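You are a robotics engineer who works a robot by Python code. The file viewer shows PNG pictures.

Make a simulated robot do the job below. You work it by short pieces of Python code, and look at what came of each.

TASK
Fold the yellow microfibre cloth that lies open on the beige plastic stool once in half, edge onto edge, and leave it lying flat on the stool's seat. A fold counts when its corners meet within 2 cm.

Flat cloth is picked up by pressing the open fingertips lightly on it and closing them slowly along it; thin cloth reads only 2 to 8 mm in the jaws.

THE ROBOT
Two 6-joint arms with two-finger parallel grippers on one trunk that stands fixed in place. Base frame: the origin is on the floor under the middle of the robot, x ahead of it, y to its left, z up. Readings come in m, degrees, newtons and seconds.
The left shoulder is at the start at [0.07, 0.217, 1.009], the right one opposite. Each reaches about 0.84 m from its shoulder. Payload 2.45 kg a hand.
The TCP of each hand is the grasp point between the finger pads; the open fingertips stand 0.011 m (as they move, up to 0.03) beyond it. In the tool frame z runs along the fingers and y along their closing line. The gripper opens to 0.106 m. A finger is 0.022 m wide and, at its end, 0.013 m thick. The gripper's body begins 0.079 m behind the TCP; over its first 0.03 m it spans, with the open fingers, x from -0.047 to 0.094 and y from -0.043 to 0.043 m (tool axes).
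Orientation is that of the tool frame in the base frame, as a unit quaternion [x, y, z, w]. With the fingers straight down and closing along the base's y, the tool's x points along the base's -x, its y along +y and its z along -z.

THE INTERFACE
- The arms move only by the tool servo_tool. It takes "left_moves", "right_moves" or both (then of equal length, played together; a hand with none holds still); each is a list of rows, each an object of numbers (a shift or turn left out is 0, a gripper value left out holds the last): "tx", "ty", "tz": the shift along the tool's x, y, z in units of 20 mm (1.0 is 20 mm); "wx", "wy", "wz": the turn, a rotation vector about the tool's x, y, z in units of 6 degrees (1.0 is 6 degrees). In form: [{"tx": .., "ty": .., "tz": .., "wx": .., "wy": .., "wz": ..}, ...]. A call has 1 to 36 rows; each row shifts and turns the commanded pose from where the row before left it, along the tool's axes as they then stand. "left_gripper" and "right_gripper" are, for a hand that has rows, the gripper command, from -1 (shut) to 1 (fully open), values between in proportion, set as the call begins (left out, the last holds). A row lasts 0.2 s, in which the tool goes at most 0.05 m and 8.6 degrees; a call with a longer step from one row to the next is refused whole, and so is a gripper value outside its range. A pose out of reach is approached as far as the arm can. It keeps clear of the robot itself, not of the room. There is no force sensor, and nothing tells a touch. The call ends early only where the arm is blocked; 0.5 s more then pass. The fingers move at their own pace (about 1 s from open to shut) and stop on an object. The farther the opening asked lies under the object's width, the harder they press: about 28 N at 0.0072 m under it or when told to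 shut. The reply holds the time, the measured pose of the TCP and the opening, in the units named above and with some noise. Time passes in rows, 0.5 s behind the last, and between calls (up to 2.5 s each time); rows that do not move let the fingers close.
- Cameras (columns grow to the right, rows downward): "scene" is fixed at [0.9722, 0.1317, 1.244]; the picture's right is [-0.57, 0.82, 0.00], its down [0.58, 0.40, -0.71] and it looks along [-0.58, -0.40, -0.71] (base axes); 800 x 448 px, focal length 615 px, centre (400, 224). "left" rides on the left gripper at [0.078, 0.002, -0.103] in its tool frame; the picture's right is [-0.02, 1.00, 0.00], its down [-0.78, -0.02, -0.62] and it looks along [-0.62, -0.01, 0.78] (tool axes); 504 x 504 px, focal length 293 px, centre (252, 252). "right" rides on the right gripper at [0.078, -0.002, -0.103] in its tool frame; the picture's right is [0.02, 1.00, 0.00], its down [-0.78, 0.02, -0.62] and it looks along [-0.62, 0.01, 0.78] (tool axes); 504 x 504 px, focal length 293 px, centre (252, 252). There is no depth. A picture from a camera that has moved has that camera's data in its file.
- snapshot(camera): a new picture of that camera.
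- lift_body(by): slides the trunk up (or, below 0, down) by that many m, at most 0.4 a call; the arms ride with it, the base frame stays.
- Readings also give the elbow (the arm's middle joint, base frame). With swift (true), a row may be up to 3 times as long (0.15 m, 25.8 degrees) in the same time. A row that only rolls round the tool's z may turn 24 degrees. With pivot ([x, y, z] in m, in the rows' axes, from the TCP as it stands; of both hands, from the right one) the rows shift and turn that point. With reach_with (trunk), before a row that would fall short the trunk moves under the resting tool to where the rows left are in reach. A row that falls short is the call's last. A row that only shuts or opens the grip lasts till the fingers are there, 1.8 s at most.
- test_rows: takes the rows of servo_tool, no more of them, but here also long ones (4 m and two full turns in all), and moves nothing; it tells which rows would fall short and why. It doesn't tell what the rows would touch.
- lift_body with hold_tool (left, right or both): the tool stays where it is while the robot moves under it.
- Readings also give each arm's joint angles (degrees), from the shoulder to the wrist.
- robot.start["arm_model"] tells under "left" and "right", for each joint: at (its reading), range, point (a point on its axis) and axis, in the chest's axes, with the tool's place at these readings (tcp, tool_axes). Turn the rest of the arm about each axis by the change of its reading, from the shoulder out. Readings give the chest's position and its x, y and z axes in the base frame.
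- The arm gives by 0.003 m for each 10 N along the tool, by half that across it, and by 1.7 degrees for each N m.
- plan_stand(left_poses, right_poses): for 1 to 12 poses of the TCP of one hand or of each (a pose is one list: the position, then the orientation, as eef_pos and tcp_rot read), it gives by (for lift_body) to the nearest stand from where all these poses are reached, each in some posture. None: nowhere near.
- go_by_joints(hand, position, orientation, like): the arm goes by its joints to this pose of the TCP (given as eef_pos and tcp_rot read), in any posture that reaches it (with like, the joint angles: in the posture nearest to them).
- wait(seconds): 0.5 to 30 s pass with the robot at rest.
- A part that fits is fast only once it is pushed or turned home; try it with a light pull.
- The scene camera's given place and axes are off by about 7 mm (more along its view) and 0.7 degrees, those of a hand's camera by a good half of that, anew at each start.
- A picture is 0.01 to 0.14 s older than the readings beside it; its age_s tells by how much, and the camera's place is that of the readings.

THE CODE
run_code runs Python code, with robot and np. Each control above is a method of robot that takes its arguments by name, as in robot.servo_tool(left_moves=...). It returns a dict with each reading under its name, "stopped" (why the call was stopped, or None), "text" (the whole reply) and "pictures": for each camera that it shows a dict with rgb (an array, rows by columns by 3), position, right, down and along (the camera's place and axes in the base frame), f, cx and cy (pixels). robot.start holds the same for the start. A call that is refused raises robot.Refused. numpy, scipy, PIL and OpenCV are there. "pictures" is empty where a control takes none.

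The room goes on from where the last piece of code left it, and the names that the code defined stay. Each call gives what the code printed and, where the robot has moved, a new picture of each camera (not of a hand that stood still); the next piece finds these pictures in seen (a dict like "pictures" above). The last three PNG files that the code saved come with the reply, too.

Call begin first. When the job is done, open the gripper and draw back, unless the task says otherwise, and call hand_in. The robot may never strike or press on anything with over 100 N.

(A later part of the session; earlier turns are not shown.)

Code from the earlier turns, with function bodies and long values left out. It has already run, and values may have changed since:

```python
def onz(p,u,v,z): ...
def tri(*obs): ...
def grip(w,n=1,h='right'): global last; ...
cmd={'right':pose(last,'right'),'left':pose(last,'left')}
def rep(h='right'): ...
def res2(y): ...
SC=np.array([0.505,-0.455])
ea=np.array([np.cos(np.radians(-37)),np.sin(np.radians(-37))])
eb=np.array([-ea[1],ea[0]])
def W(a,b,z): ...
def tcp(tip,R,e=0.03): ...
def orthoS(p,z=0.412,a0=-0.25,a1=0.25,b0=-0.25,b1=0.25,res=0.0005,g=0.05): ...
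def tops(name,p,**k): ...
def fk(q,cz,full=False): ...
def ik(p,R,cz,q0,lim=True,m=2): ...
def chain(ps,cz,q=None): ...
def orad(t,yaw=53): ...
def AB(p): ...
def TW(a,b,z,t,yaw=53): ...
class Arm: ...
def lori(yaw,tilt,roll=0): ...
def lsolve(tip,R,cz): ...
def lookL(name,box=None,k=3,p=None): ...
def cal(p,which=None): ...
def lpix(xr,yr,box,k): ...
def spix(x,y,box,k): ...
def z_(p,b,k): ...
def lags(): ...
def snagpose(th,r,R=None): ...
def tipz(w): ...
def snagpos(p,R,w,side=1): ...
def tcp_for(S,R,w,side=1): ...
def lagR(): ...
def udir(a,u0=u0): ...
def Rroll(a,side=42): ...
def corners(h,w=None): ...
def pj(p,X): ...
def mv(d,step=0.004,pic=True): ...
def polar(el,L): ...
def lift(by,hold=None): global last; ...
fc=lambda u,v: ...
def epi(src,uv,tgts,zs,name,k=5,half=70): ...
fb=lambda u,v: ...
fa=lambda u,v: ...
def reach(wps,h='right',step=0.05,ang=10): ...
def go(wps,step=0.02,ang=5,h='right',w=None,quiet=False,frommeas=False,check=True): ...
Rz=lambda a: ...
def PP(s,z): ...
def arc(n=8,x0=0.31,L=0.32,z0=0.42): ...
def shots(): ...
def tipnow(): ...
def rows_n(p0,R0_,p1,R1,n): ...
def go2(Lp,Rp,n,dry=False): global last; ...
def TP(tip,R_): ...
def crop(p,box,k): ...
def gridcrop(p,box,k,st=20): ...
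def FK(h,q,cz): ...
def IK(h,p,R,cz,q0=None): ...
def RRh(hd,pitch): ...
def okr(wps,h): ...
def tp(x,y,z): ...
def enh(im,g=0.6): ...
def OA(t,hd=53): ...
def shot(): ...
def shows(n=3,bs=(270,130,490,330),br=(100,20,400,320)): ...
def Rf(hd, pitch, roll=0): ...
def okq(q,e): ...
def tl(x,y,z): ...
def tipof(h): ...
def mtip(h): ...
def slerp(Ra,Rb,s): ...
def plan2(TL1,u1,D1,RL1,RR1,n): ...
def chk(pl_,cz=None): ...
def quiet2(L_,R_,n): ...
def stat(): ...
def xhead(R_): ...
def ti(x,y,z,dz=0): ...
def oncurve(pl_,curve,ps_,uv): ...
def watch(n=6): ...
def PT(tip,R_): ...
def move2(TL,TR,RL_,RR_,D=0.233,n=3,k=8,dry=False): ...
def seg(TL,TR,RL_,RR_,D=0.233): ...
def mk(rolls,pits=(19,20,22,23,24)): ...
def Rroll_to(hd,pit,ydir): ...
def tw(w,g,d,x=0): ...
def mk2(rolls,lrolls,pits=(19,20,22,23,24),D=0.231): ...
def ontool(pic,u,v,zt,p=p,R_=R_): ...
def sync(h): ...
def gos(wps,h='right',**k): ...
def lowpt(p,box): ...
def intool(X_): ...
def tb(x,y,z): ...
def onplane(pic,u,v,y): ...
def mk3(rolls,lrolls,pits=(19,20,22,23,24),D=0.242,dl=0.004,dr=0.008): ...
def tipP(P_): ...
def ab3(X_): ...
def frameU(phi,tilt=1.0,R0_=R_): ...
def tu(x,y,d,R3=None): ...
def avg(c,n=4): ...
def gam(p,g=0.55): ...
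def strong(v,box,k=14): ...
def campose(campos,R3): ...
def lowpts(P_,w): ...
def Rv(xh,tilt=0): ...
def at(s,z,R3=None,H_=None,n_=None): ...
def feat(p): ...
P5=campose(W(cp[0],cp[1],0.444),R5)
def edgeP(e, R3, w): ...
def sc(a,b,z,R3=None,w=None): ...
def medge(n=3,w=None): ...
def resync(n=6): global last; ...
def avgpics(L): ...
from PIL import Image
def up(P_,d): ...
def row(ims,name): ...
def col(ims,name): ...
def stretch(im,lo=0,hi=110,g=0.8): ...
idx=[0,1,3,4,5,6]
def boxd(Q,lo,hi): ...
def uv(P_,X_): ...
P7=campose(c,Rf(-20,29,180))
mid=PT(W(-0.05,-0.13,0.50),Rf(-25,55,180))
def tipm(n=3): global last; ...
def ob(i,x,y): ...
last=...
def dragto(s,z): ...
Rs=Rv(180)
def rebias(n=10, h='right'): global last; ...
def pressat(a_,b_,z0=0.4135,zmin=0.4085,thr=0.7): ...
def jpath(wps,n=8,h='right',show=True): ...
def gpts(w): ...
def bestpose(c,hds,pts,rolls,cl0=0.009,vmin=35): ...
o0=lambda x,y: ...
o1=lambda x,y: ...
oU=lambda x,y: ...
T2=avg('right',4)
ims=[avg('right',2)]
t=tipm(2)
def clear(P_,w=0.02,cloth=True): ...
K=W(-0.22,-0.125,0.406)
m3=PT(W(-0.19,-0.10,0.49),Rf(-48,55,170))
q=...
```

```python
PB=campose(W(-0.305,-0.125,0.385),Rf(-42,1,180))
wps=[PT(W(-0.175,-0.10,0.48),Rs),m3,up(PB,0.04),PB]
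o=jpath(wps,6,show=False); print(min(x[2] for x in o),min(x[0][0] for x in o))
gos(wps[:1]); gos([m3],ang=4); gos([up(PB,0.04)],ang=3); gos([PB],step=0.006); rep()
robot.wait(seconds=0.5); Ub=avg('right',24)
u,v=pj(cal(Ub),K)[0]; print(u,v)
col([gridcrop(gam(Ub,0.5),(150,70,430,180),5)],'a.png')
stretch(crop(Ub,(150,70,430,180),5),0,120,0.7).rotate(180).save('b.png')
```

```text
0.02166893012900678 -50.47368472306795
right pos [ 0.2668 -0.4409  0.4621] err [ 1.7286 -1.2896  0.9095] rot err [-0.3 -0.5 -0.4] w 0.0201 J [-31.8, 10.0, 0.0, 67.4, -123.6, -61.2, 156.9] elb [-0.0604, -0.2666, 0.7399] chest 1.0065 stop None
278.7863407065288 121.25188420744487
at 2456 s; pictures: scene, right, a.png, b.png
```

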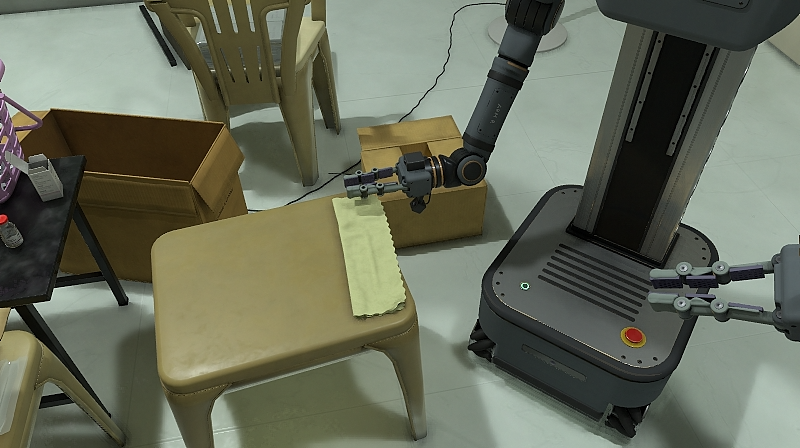

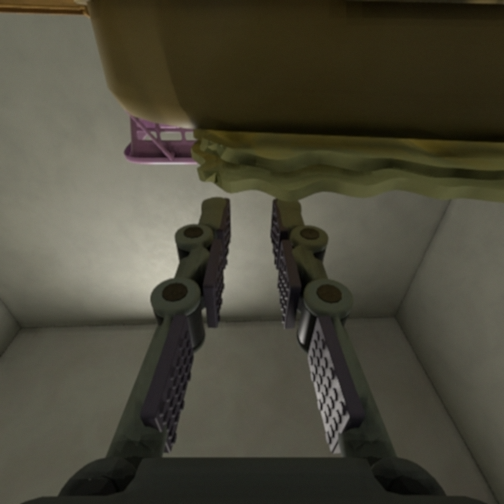

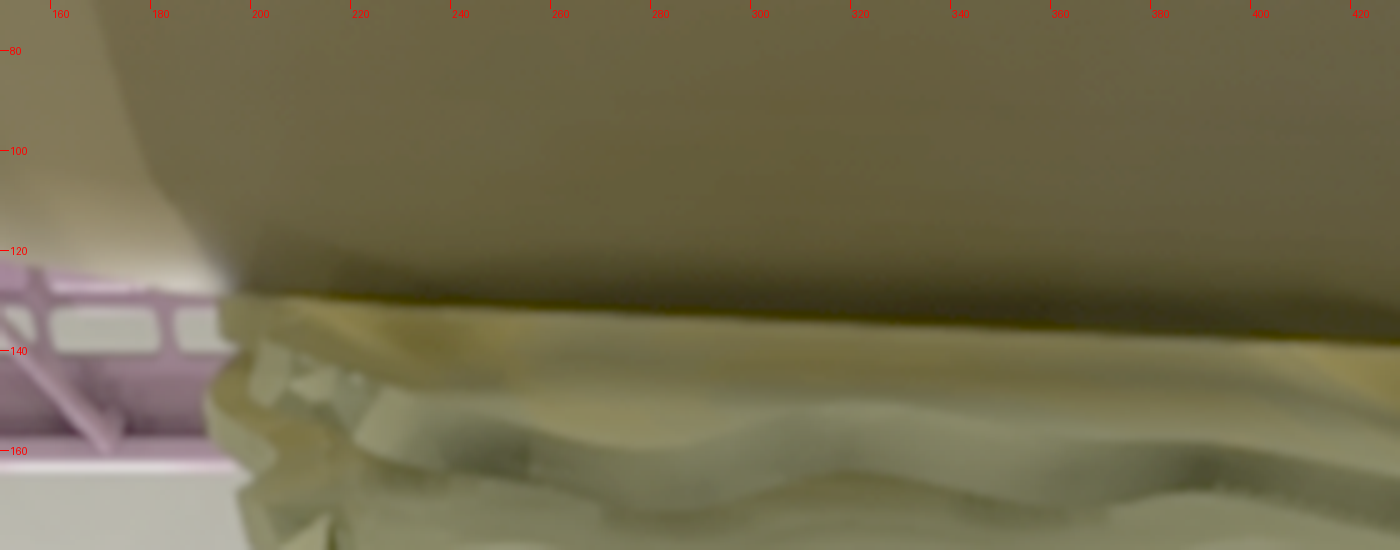

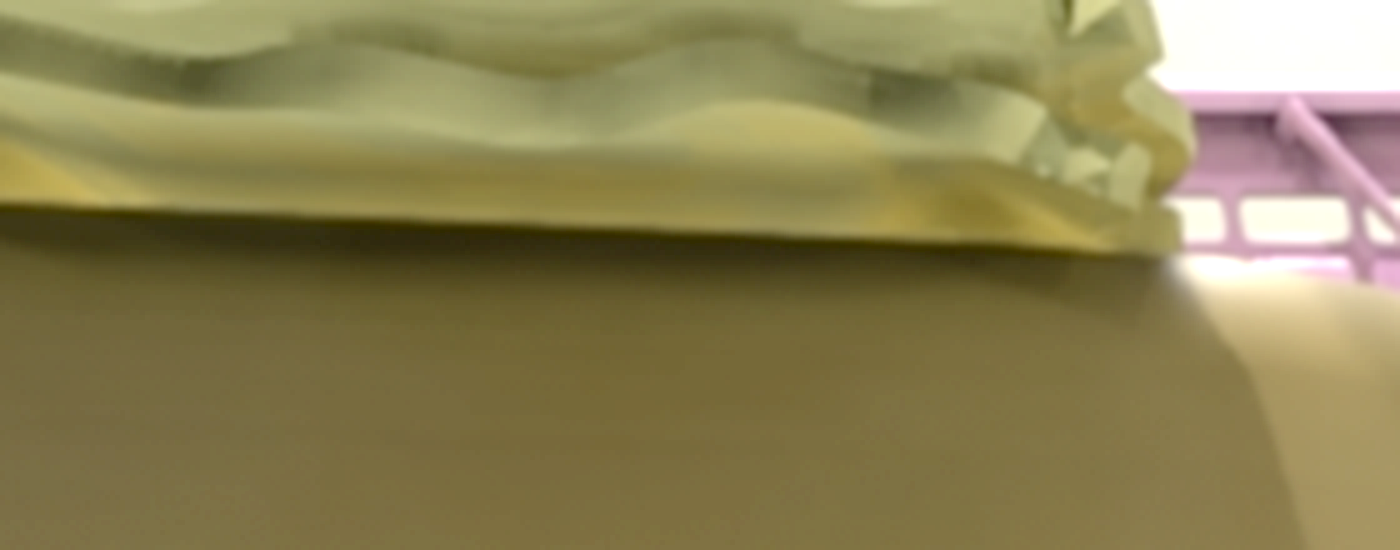

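```python
VB=[Ub]
for c,R3 in (((-0.30,-0.155,0.385),Rf(-42,1,180)),((-0.30,-0.155,0.405),Rf(-42,6,180))):
    P_=campose(W(*c),R3); q,e,_=IK('right',P_[0],P_[1],1.007); print(clear(P_),q.round(0))
    gos([P_],step=0.006,ang=2); robot.wait(seconds=0.5); VB.append(avg('right',24))
ims=[]
K=W(-0.224,-0.14,0.412)
for L in VB:
    u,v=pj(cal(L),K)[0]; u=int(u);v=int(v); box=(u-45,v-45,u+45,v+45); print(box)
    ims.append(stretch(crop(L,box,6),0,140,0.7).rotate(180))
row(ims,'a.png')
```

```text
0.02166893012900678 [ -33.   13.    0.   66. -122.  -61.  160.]
0.029741637584339953 [ -38.   16.    0.   76. -114.  -54.  153.]
(165, 106, 255, 196)
(303, 119, 393, 209)
(332, 46, 422, 136)
at 2460 s; pictures: scene, right, a.png
```

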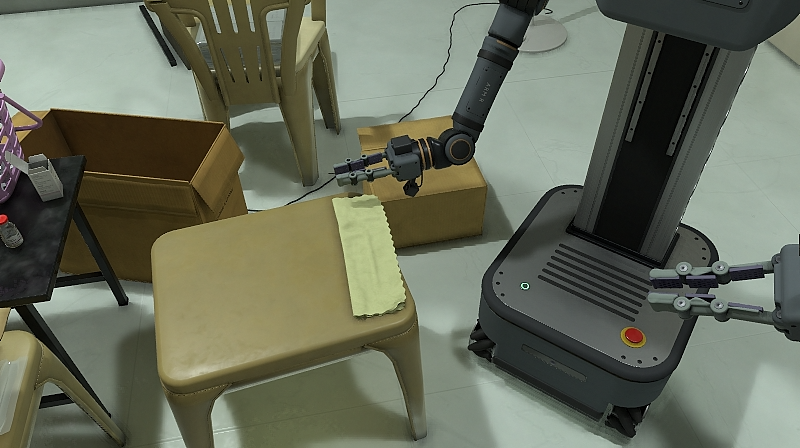

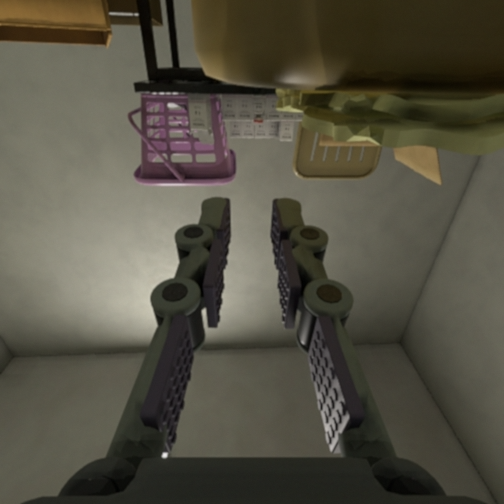

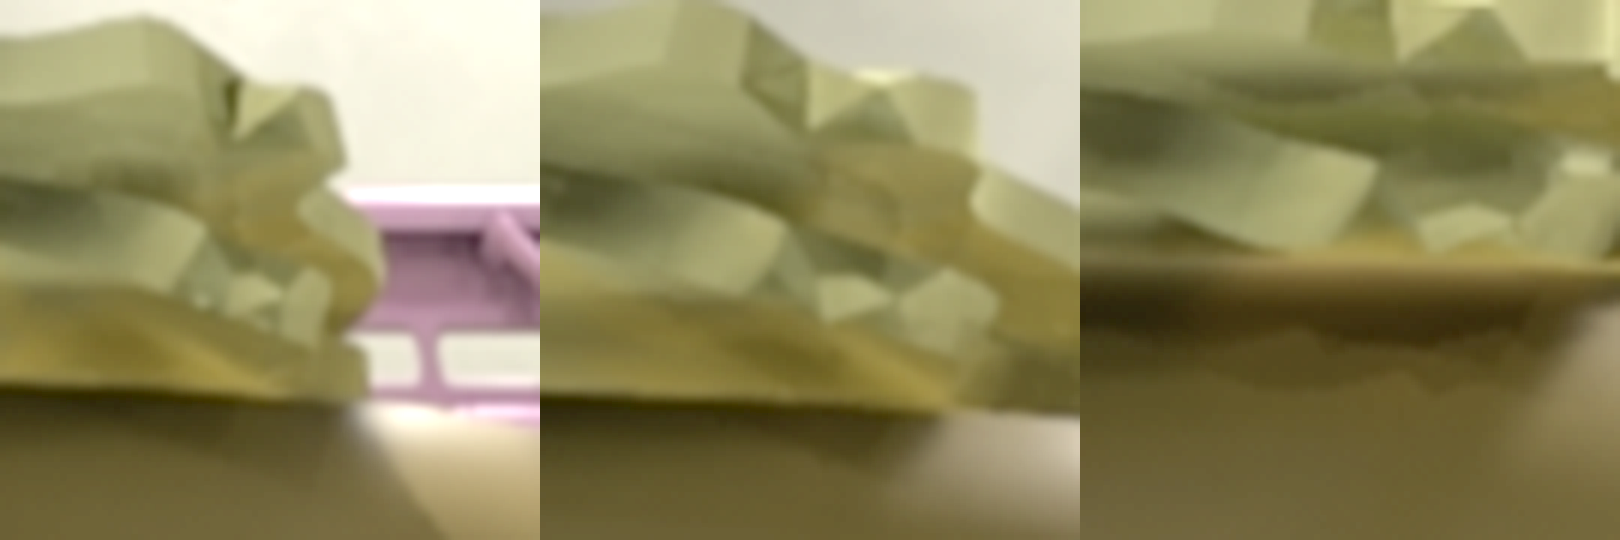

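```python
cs=[cal(x) for x in VB]; bx=[(255,196),(393,209),(422,136)]
ob=lambda i,x,y:(cs[i],bx[i][0]-x/6,bx[i][1]-y/6)
xt,r1=tri(ob(0,275,110),ob(1,330,105),ob(2,390,30)); xb,r2=tri(ob(0,255,297),ob(1,310,297),ob(2,385,225))
print(ab3(xt),ab3(xb),np.linalg.norm(xt-xb)*1000,np.round(np.array(r1+r2)*1000,1))
col([stretch(crop(L,b,4),0,140,0.7).rotate(180) for L,b in zip(VB,[(150,100,504,210),(150,100,504,220),(150,60,504,170)])],'a.png')
Pn=up(cmd['right'],0.03)
o=jpath([Pn,m3],6,show=False); print(min(x[2] for x in o))
gos([Pn],step=0.008); gos([m3],ang=3); gos([PT(W(-0.17,-0.095,0.47),Rs)],ang=4); grip(0.0,4)
```

```text
[-223. -141.  419.] [-217. -141.  414.] 7.817376039005087 [0.  0.6 0.6 0.3 0.8 0.6]
0.03474163758433996
at 2470 s; pictures: scene, right, a.png
```

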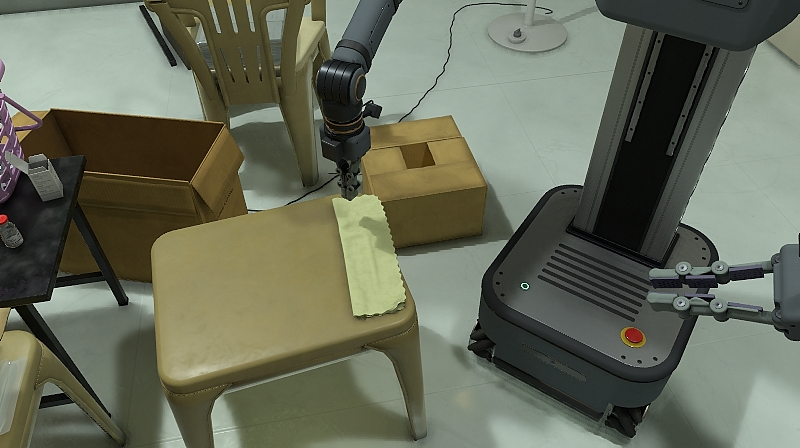

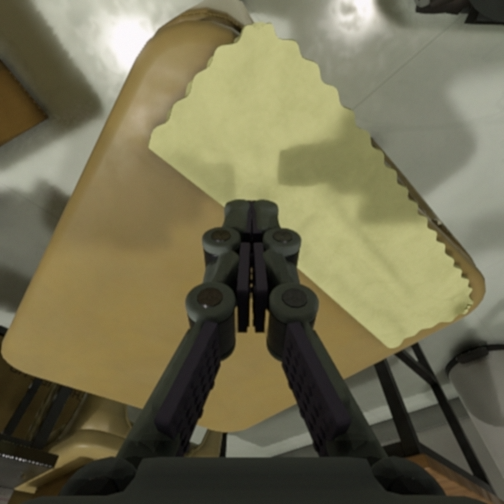

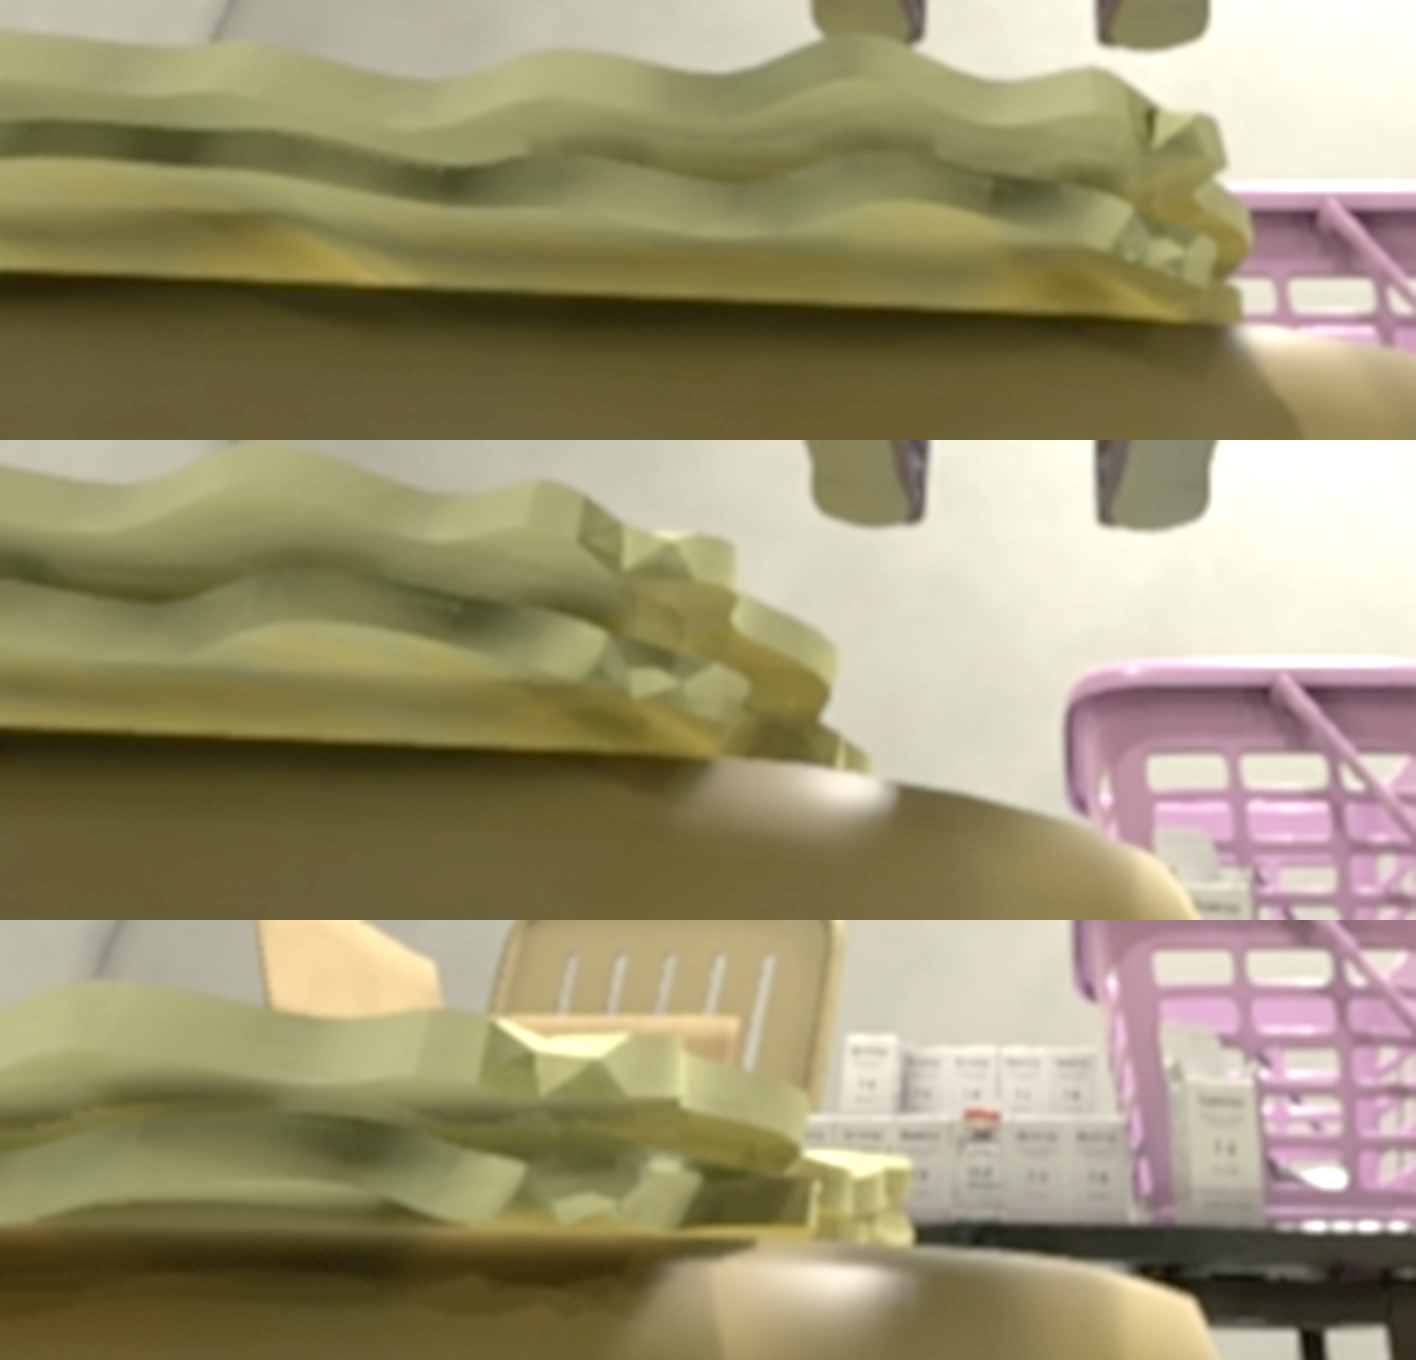

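```python
def press(a_,b_,z=0.4107,n=8):
    gos([PT(W(a_,b_,0.428),Rs)],step=0.008); rebias(n)
    gos([PT(W(a_,b_,0.415),Rs)],step=0.003); gos([PT(W(a_,b_,z),Rs)],step=0.001)
    t=tipm(3); print(ab3(t),round(t[2],4))
def slide(a_,b_,z=0.4107):
    gos([PT(W(a_,b_,z),Rs)],step=0.003); t=tipm(2); print(ab3(t),round(t[2],4))
def unpress(a_,b_):
    gos([PT(W(a_,b_,0.423),Rs)],step=0.002); gos([PT(W(a_,b_,0.44),Rs)],step=0.006)
press(-0.173,-0.095); ss=[avg('scene',2)]
slide(-0.139,-0.095); ss.append(avg('scene',2))
unpress(-0.139,-0.095)
gos([PT(W(-0.15,0.0,0.44),Rs)],step=0.012)
press(-0.15,0.0)
slide(-0.12,-0.003); ss.append(avg('scene',2))
row([gridcrop(s,(275,180,425,350),3) for s in ss],'a.png')
```

```text
bias [ 1.3 -1.   2. ]
[-172.  -95.  411.] 0.4108
[-139.  -95.  412.] 0.4115
bias [-0.3  0.6 -0.6]
[-147.   -1.  410.] 0.4103
[-120.   -3.  411.] 0.4114
at 2502 s; pictures: scene, right, a.png
```

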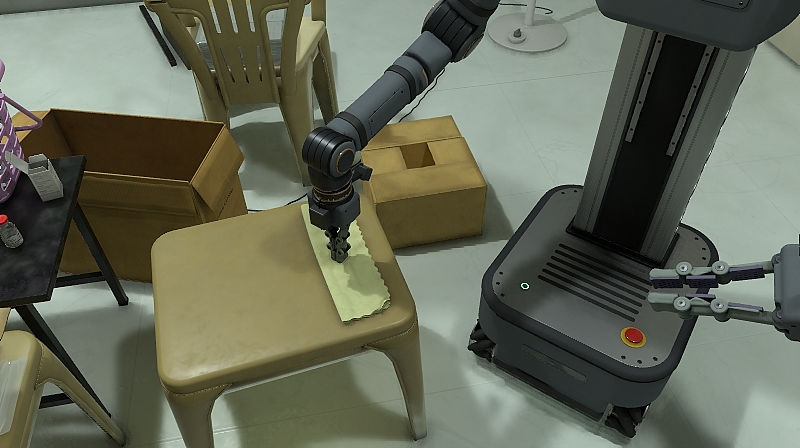

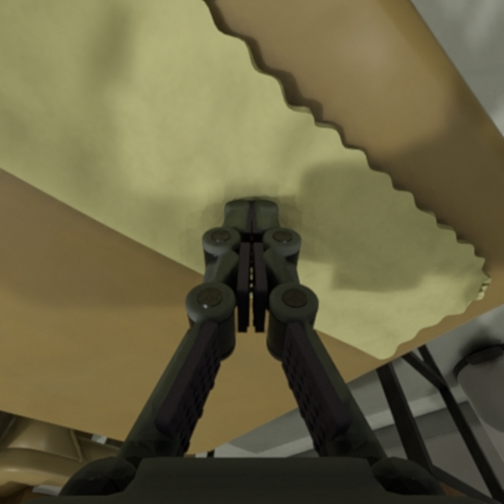

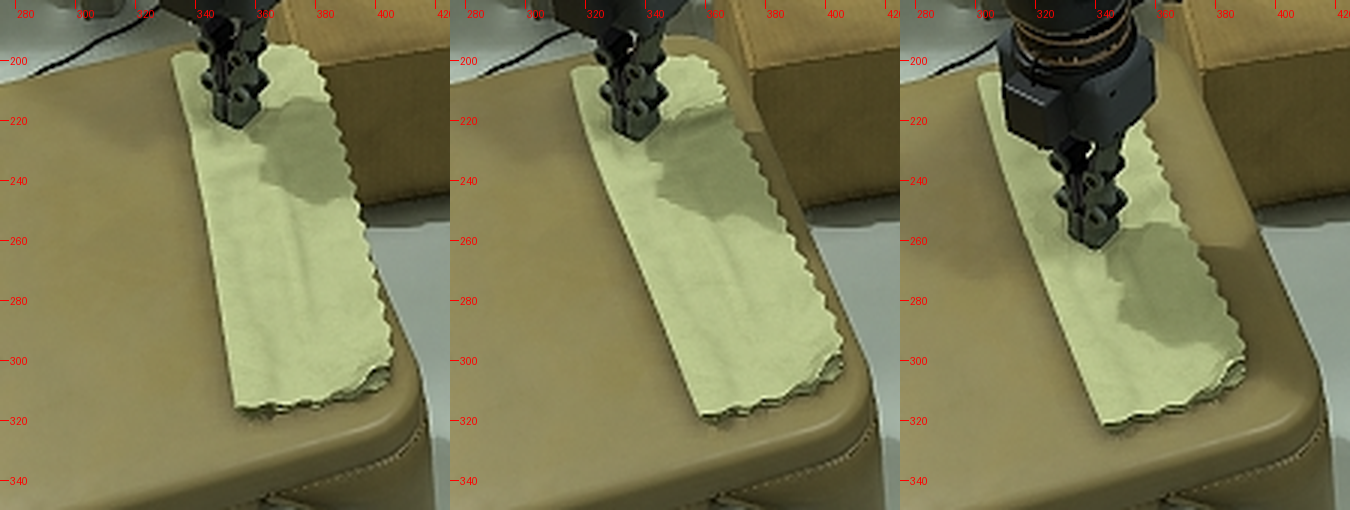

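```python
slide(-0.085,-0.005); slide(-0.052,-0.006)
unpress(-0.052,-0.006)
gos([PT(W(-0.03,-0.0,0.56),Rs)],step=0.02); robot.wait(seconds=0.5)
T4=avg('right',6); s=avg('scene',4)
row([crop(gam(T4,0.7),(0,0,504,400),2)],'a.png'); gridcrop(s,(245,180,395,350),5).save('b.png')
```

```text
[-82.  -7. 410.] 0.4101
[-50.  -7. 411.] 0.4113
at 2515 s; pictures: scene, right, a.png, b.png
```

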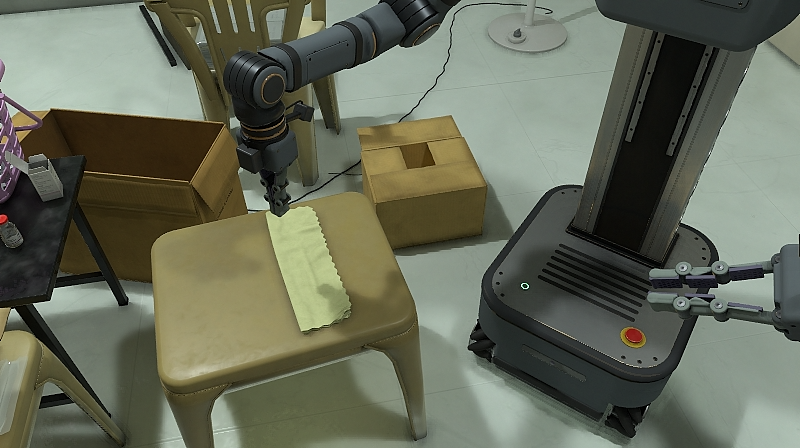

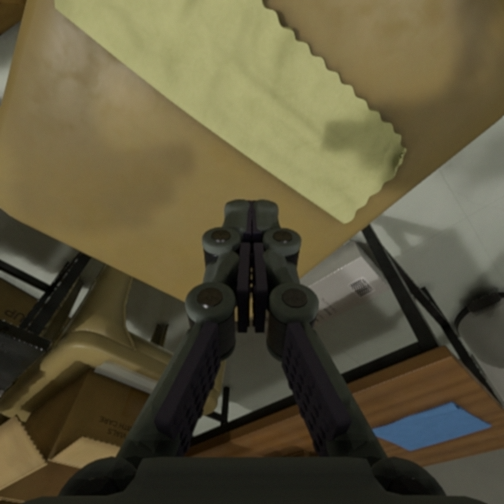

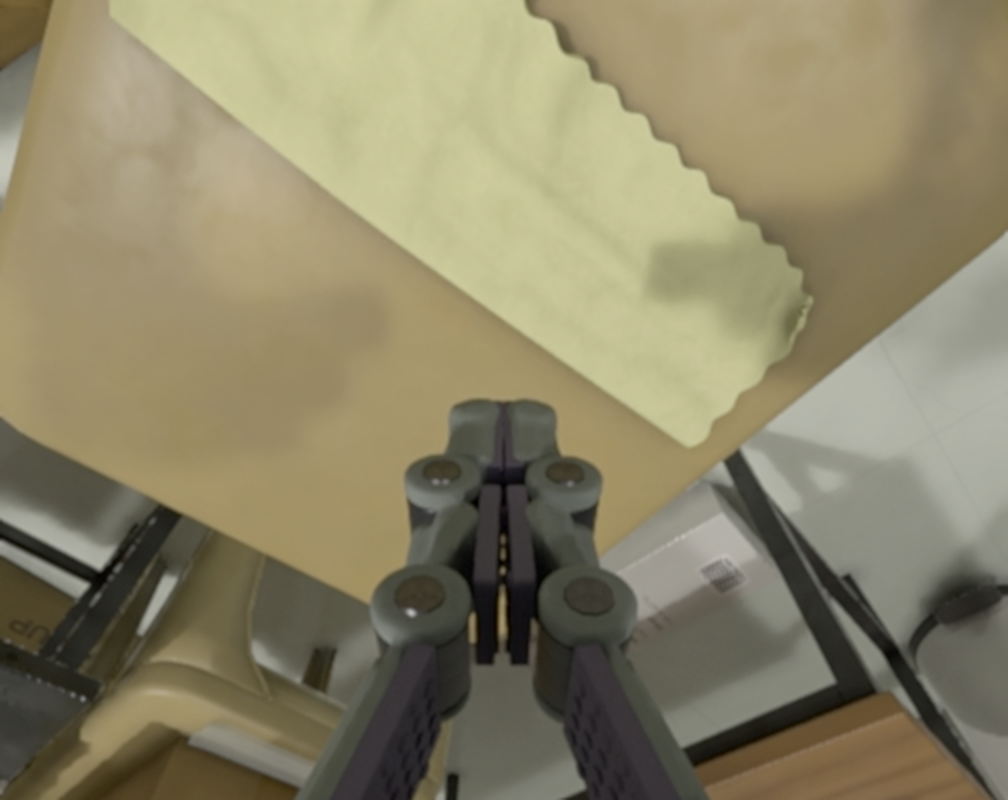

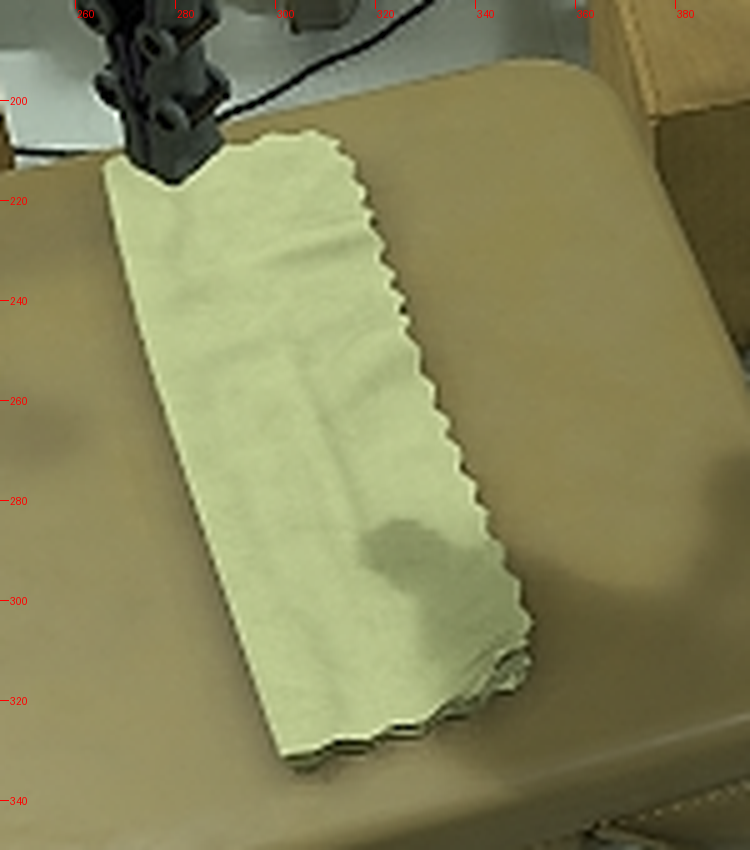

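```python
Rs=Rv(98)
P_=PT(W(-0.072,0.095,0.46),Rs)
o=jpath([P_],6,show=False); print(o[-1][0].round(0))
gos([P_],ang=5)
press(-0.072,0.095); ims=[avg('right',3)]
slide(-0.066,0.104); ims.append(avg('right',3))
unpress(-0.066,0.104); robot.wait(seconds=0.5); N1=avg('right',6); ims.append(N1)
row([crop(gam(p,0.7),(130,40,380,260),2) for p in ims],'a.png')
gridcrop(gam(N1,0.6),(160,40,340,180),6).save('b.png')
```

```text
[ 18.  16.   0.  70.  15. -89.  77.]
bias [-0.8 -1.3 -0.8]
[-71.  95. 411.] 0.411
[-65. 105. 411.] 0.4115
at 2534 s; pictures: scene, right, a.png, b.png
```

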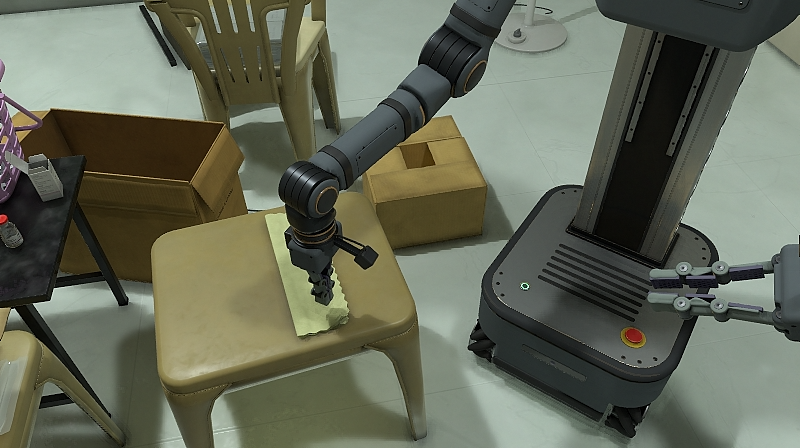

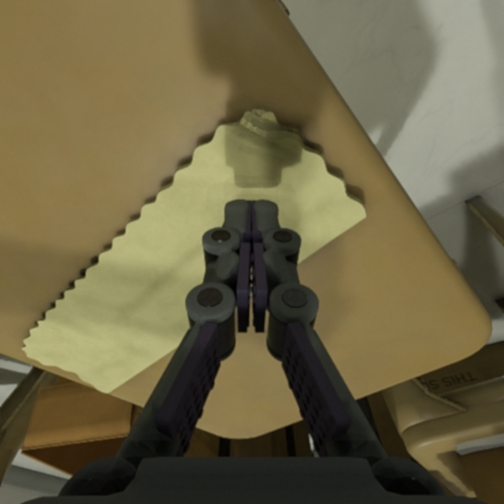

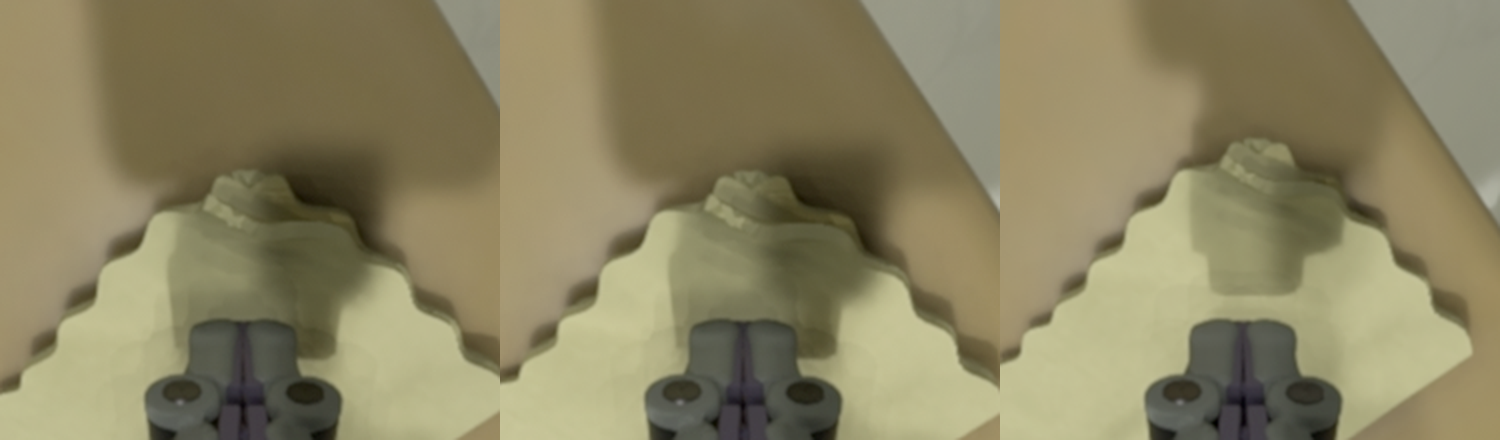

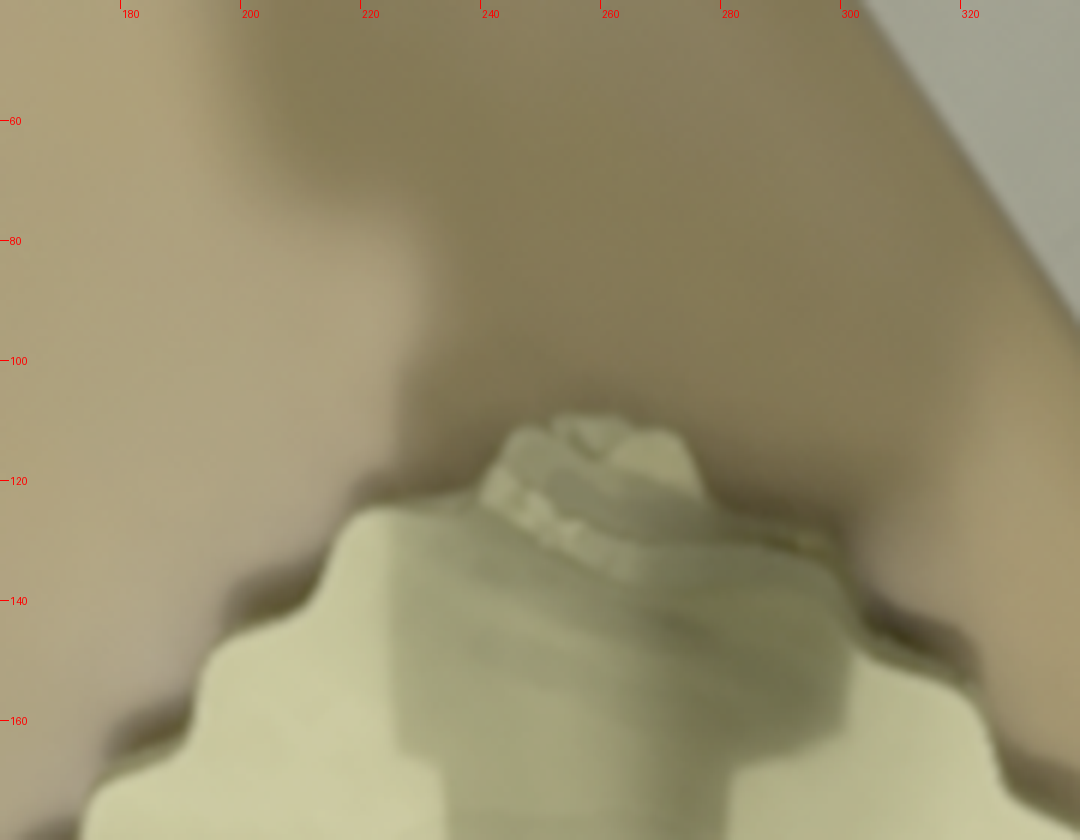

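```python
n4=ab3(onz(cal(N1),258,111,0.413))/1000; print(n4)
d=np.array([-0.62,0.785])
p0=n4[:2]-d*0.045
gos([PT(W(*p0,0.428),Rs)],step=0.006); rebias(6)
gos([PT(W(*p0,0.416),Rs)],step=0.002)
ims=[]
for s,z in ((0.024,0.4150),(0.014,0.4145),(0.005,0.4140)):
    p=n4[:2]-d*s; gos([PT(W(*p,z),Rs)],step=0.002); t=tipm(2); print(ab3(t),round(t[2],4)); ims.append(avg('right',2))
gos([PT(W(*p,0.4122),Rs)],step=0.001); robot.wait(seconds=8)
gos([PT(W(*p,0.425),Rs)],step=0.002); gos([PT(W(-0.066,0.104,0.44),Rs)],step=0.006); robot.wait(seconds=0.5); N2=avg('right',6)
row([crop(gam(p_,0.7),(170,110,330,260),3) for p_ in ims],'a.png')
gridcrop(gam(N2,0.6),(160,40,340,180),6).save('b.png')
```

```text
[-0.091  0.134  0.413]
bias [ 0.4 -1.   1.4]
[-78. 115. 414.] 0.4143
[-81. 123. 414.] 0.4135
[-89. 131. 412.] 0.4122
at 2561 s; pictures: scene, a.png, b.png
```

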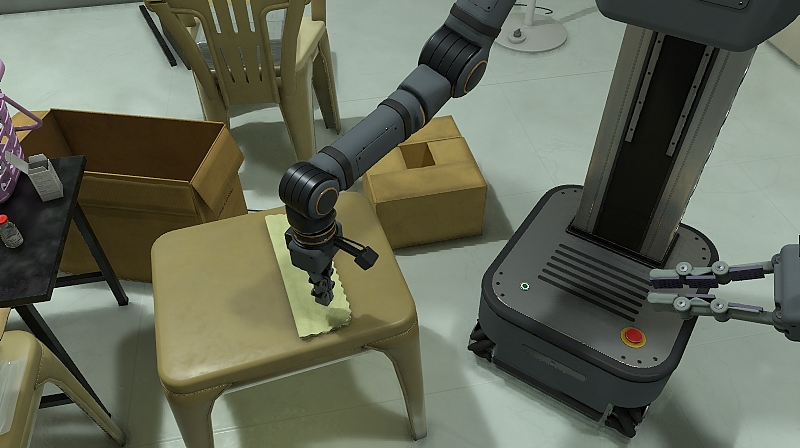

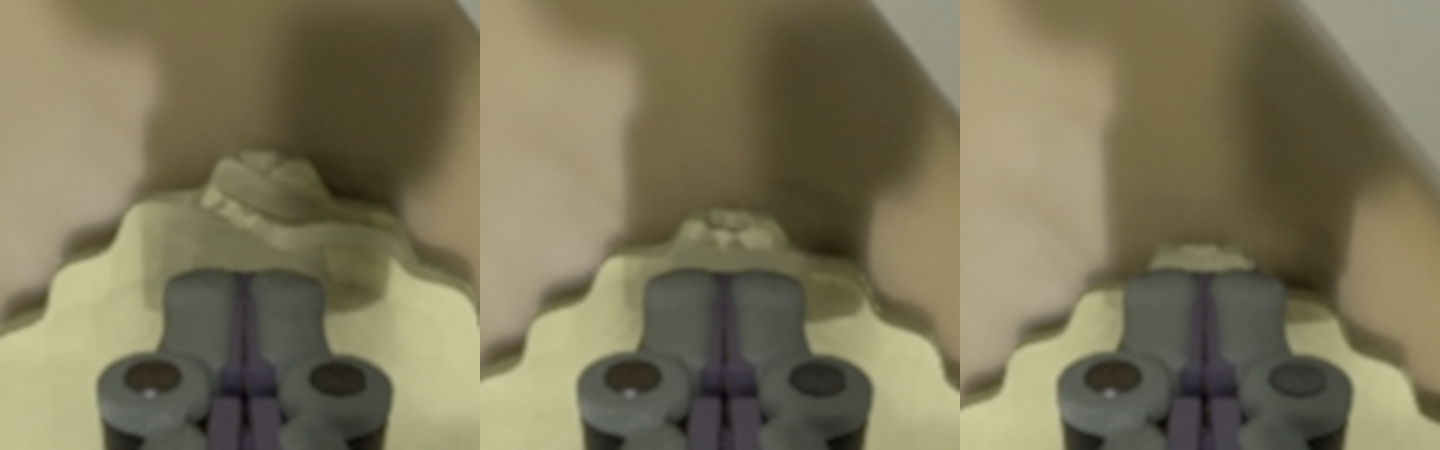

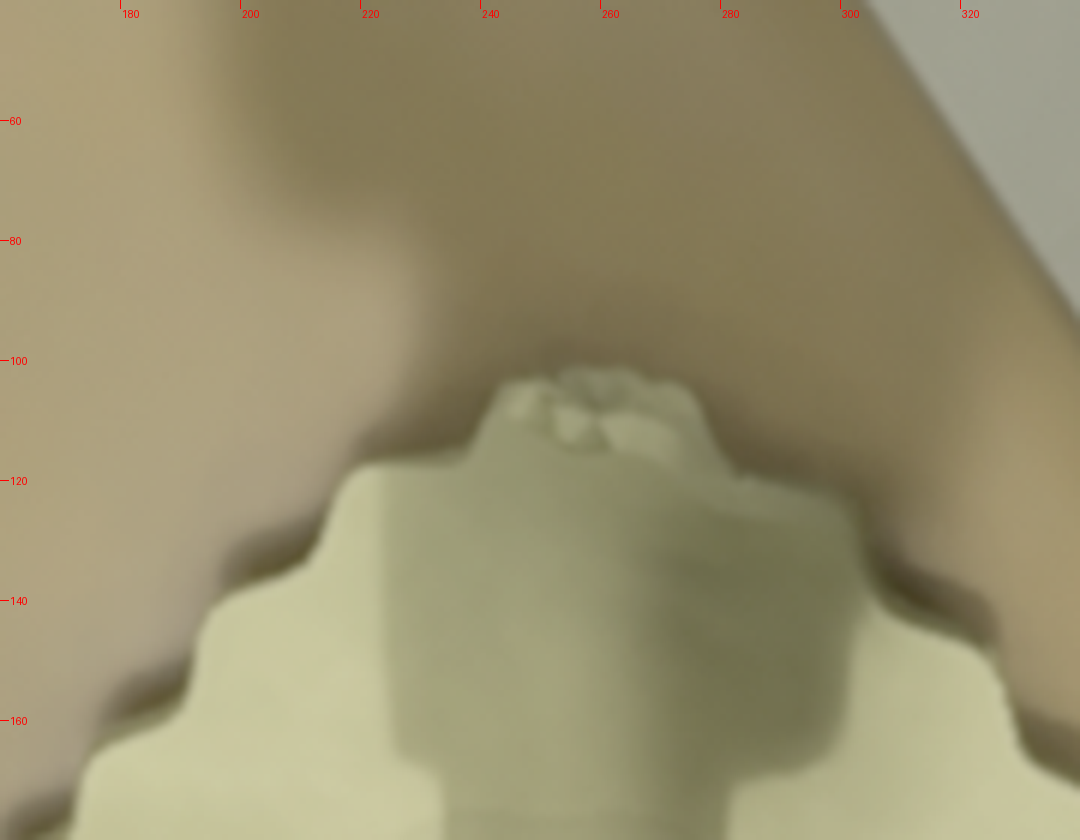

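```python
gos([PT(W(-0.066,0.104,0.48),Rs)],step=0.015); grip(0.05,3)
def clear(P_,w=0.05,cloth=True):
    Q=P_[0]+P_[1].apply(gpts(w)); Q=np.c_[(Q[:,:2]-SC)@ea,(Q[:,:2]-SC)@eb,Q[:,2]]
    r=0.012; ds=boxd(Q,[-.218+r,-.186+r,0],[.215-r,.165-r,.411-r])-r
    return min(ds,boxd(Q,[-1,-1,0],[1,1,.33]),boxd(Q,[-.11,-.155,0.40],[0.0,.15,.43]))
Rs=Rv(188); tgt=PT(W(-0.062,-0.102,0.48),Rs)
gos([tgt],ang=6); robot.wait(seconds=0.5); T5=avg('right',4)
gos([mid],ang=4); gos([up(P7,0.03)],ang=2.5); gos([P7],step=0.005)
robot.wait(seconds=0.5); J7=avg('right',16)
gos([up(P7,0.02)],step=0.006); gos([up(P5,0.025)],step=0.006,ang=1); gos([P5],step=0.006)
robot.wait(seconds=0.5); J5=avg('right',16)
a=gridcrop(gam(J7,0.5),(224,0,504,150),5)
b=gridcrop(gam(J5,0.5),(170,90,310,165),10,10)
col([a,b],'a.png')
```

```text
at 2583 s; pictures: scene, right, a.png
```

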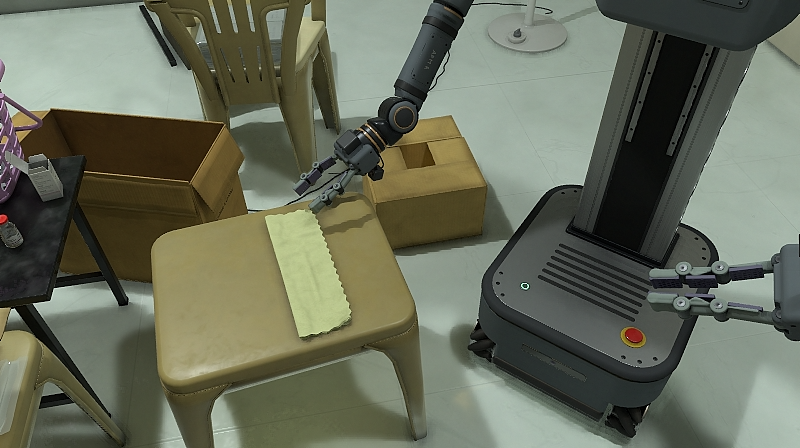

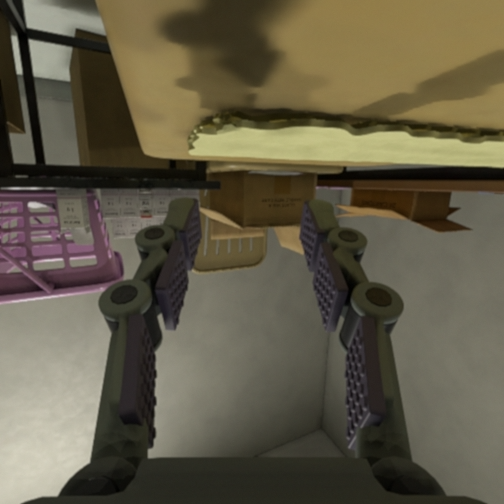

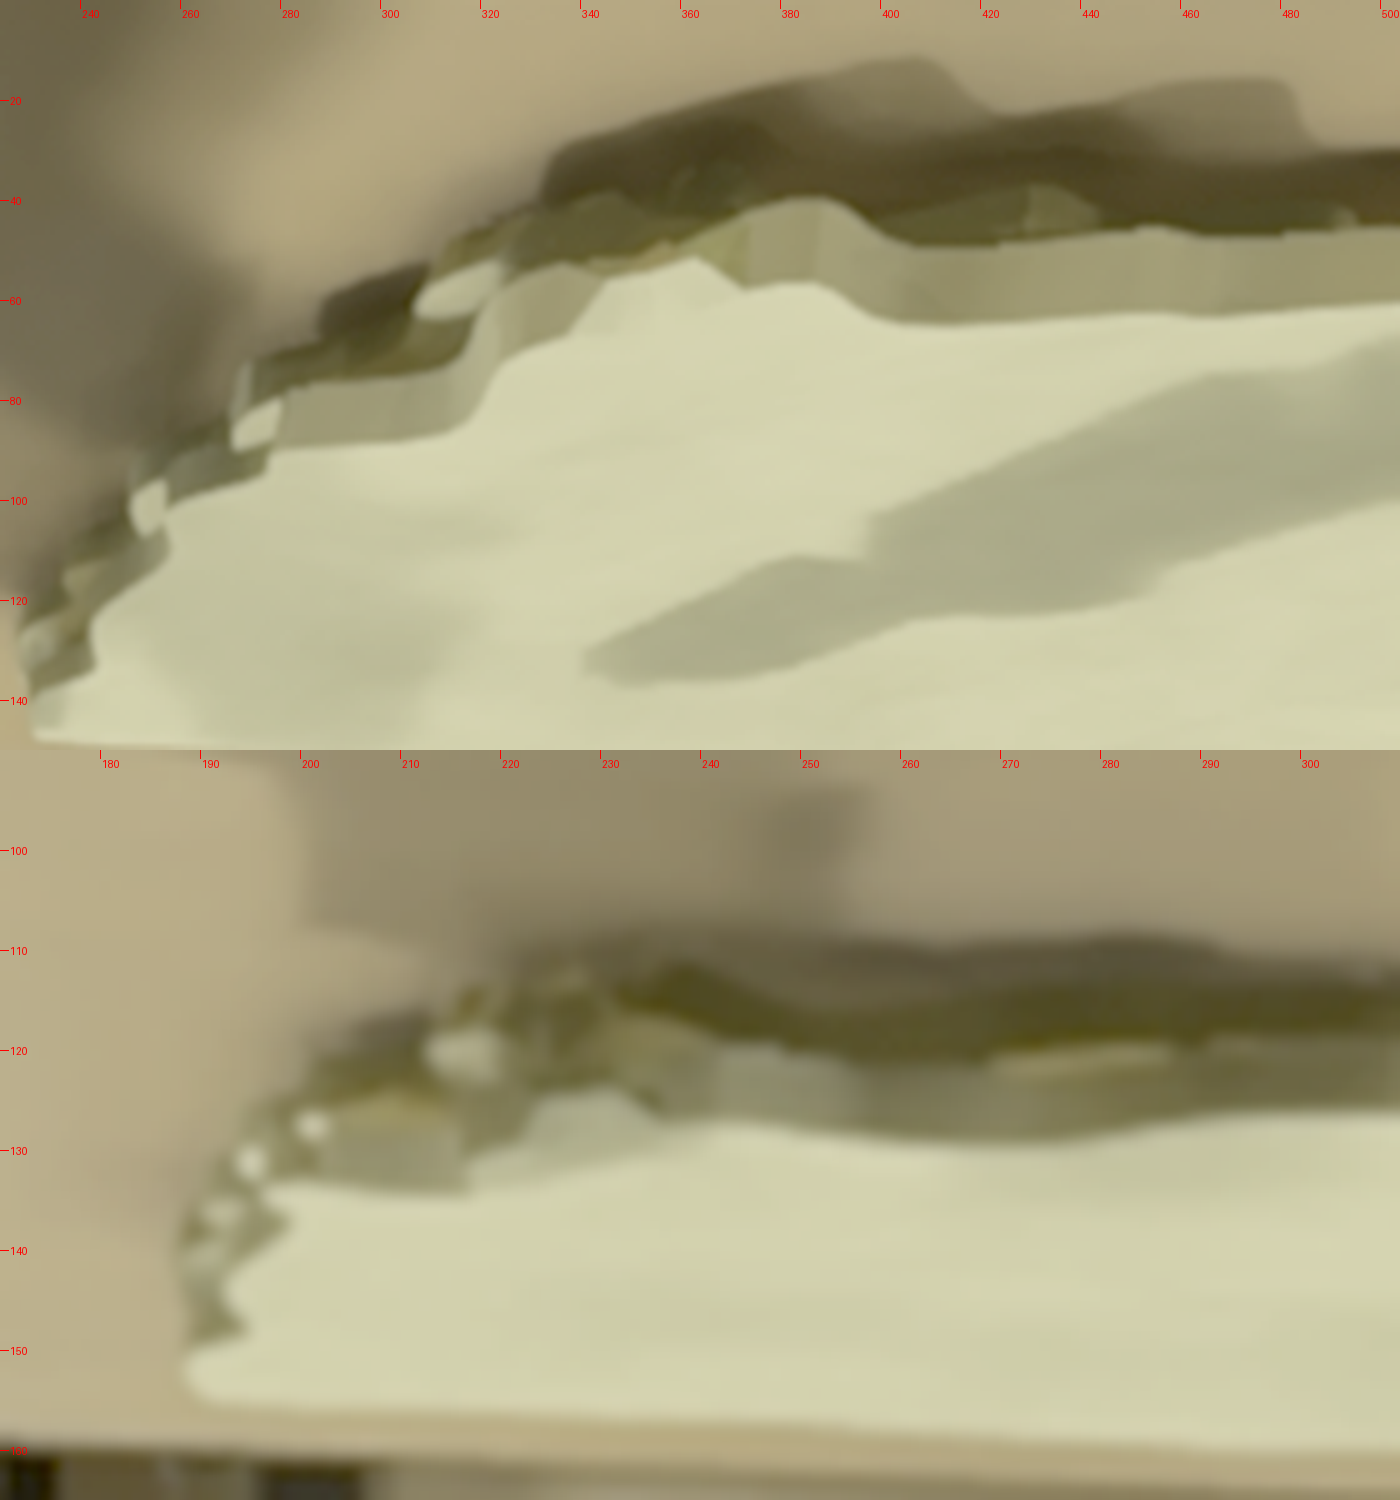

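```python
c7,c5=cal(J7),cal(J5)
for k,(p,q) in {'top tip':((356,50),(230,121)),'bottom tip':((354,40),(228,113)),'fold':((234,143),(190,153))}.items():
    x,r=tri((c7,*p),(c5,*q)); print(k,ab3(x),np.round(np.array(r)*1000,1))
gos([up(P5,0.025)],step=0.008)
lift(0.16)
Pe=(np.array([0.25,-0.40,0.70]),Rf(-35,50,180))
print(reach([Pe],step=0.02,ang=4))
gos([Pe],ang=4)
last=robot.servo_tool(left_moves=[{}]*6,right_moves=[{}]*6,left_gripper=1,right_gripper=1)
robot.wait(seconds=10)
s=avg('scene',6); s0=robot.start['pictures']['scene']
df=np.abs(s['rgb'].astype(int)-s0['rgb'].astype(int)).max(2)
col([Image.fromarray(s0['rgb']),Image.fromarray(s['rgb']),Image.fromarray(np.clip(df*4,0,255).astype('uint8')).convert('RGB')],'a.png')
gridcrop(s,(245,180,395,350),5).save('b.png')
print(last['left_gripper_width'],last['right_gripper_width'],last['left_eef_pos'],last['right_eef_pos'])
```

```text
top tip [ -88. -141.  416.] [0.6 0.6]
bottom tip [ -87. -141.  413.] [0.1 0.1]
fold [ -19. -150.  423.] [0.4 0.4]
lifted 0.1581999999999999 None
left pos [0.4952 0.1458 0.9363] err [-0.0786 -0.9762  2.1215] rot err [0.1 0.  0. ] w 0.0121 J [12.8, 29.3, 0.0, 103.3, 91.8, -86.1, 139.0] elb [0.1558, 0.3629, 0.9177] chest 1.1653 stop None
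right pos [ 0.337  -0.4995  0.6532] err [ 1.499   0.5837 -1.1623] rot err [-0.1 -0.2  0. ] w 0.0498 J [-44.8, 41.7, 0.0, 90.9, -90.8, -25.8, 143.9] elb [-0.0643, -0.4164, 0.9846] chest 1.1653 stop None
every row is in reach
0.1056 0.1058 [0.4972, 0.1449, 0.9369] [0.25, -0.3991, 0.6992]
at 2601 s; pictures: scene, right, left, a.png, b.png
```

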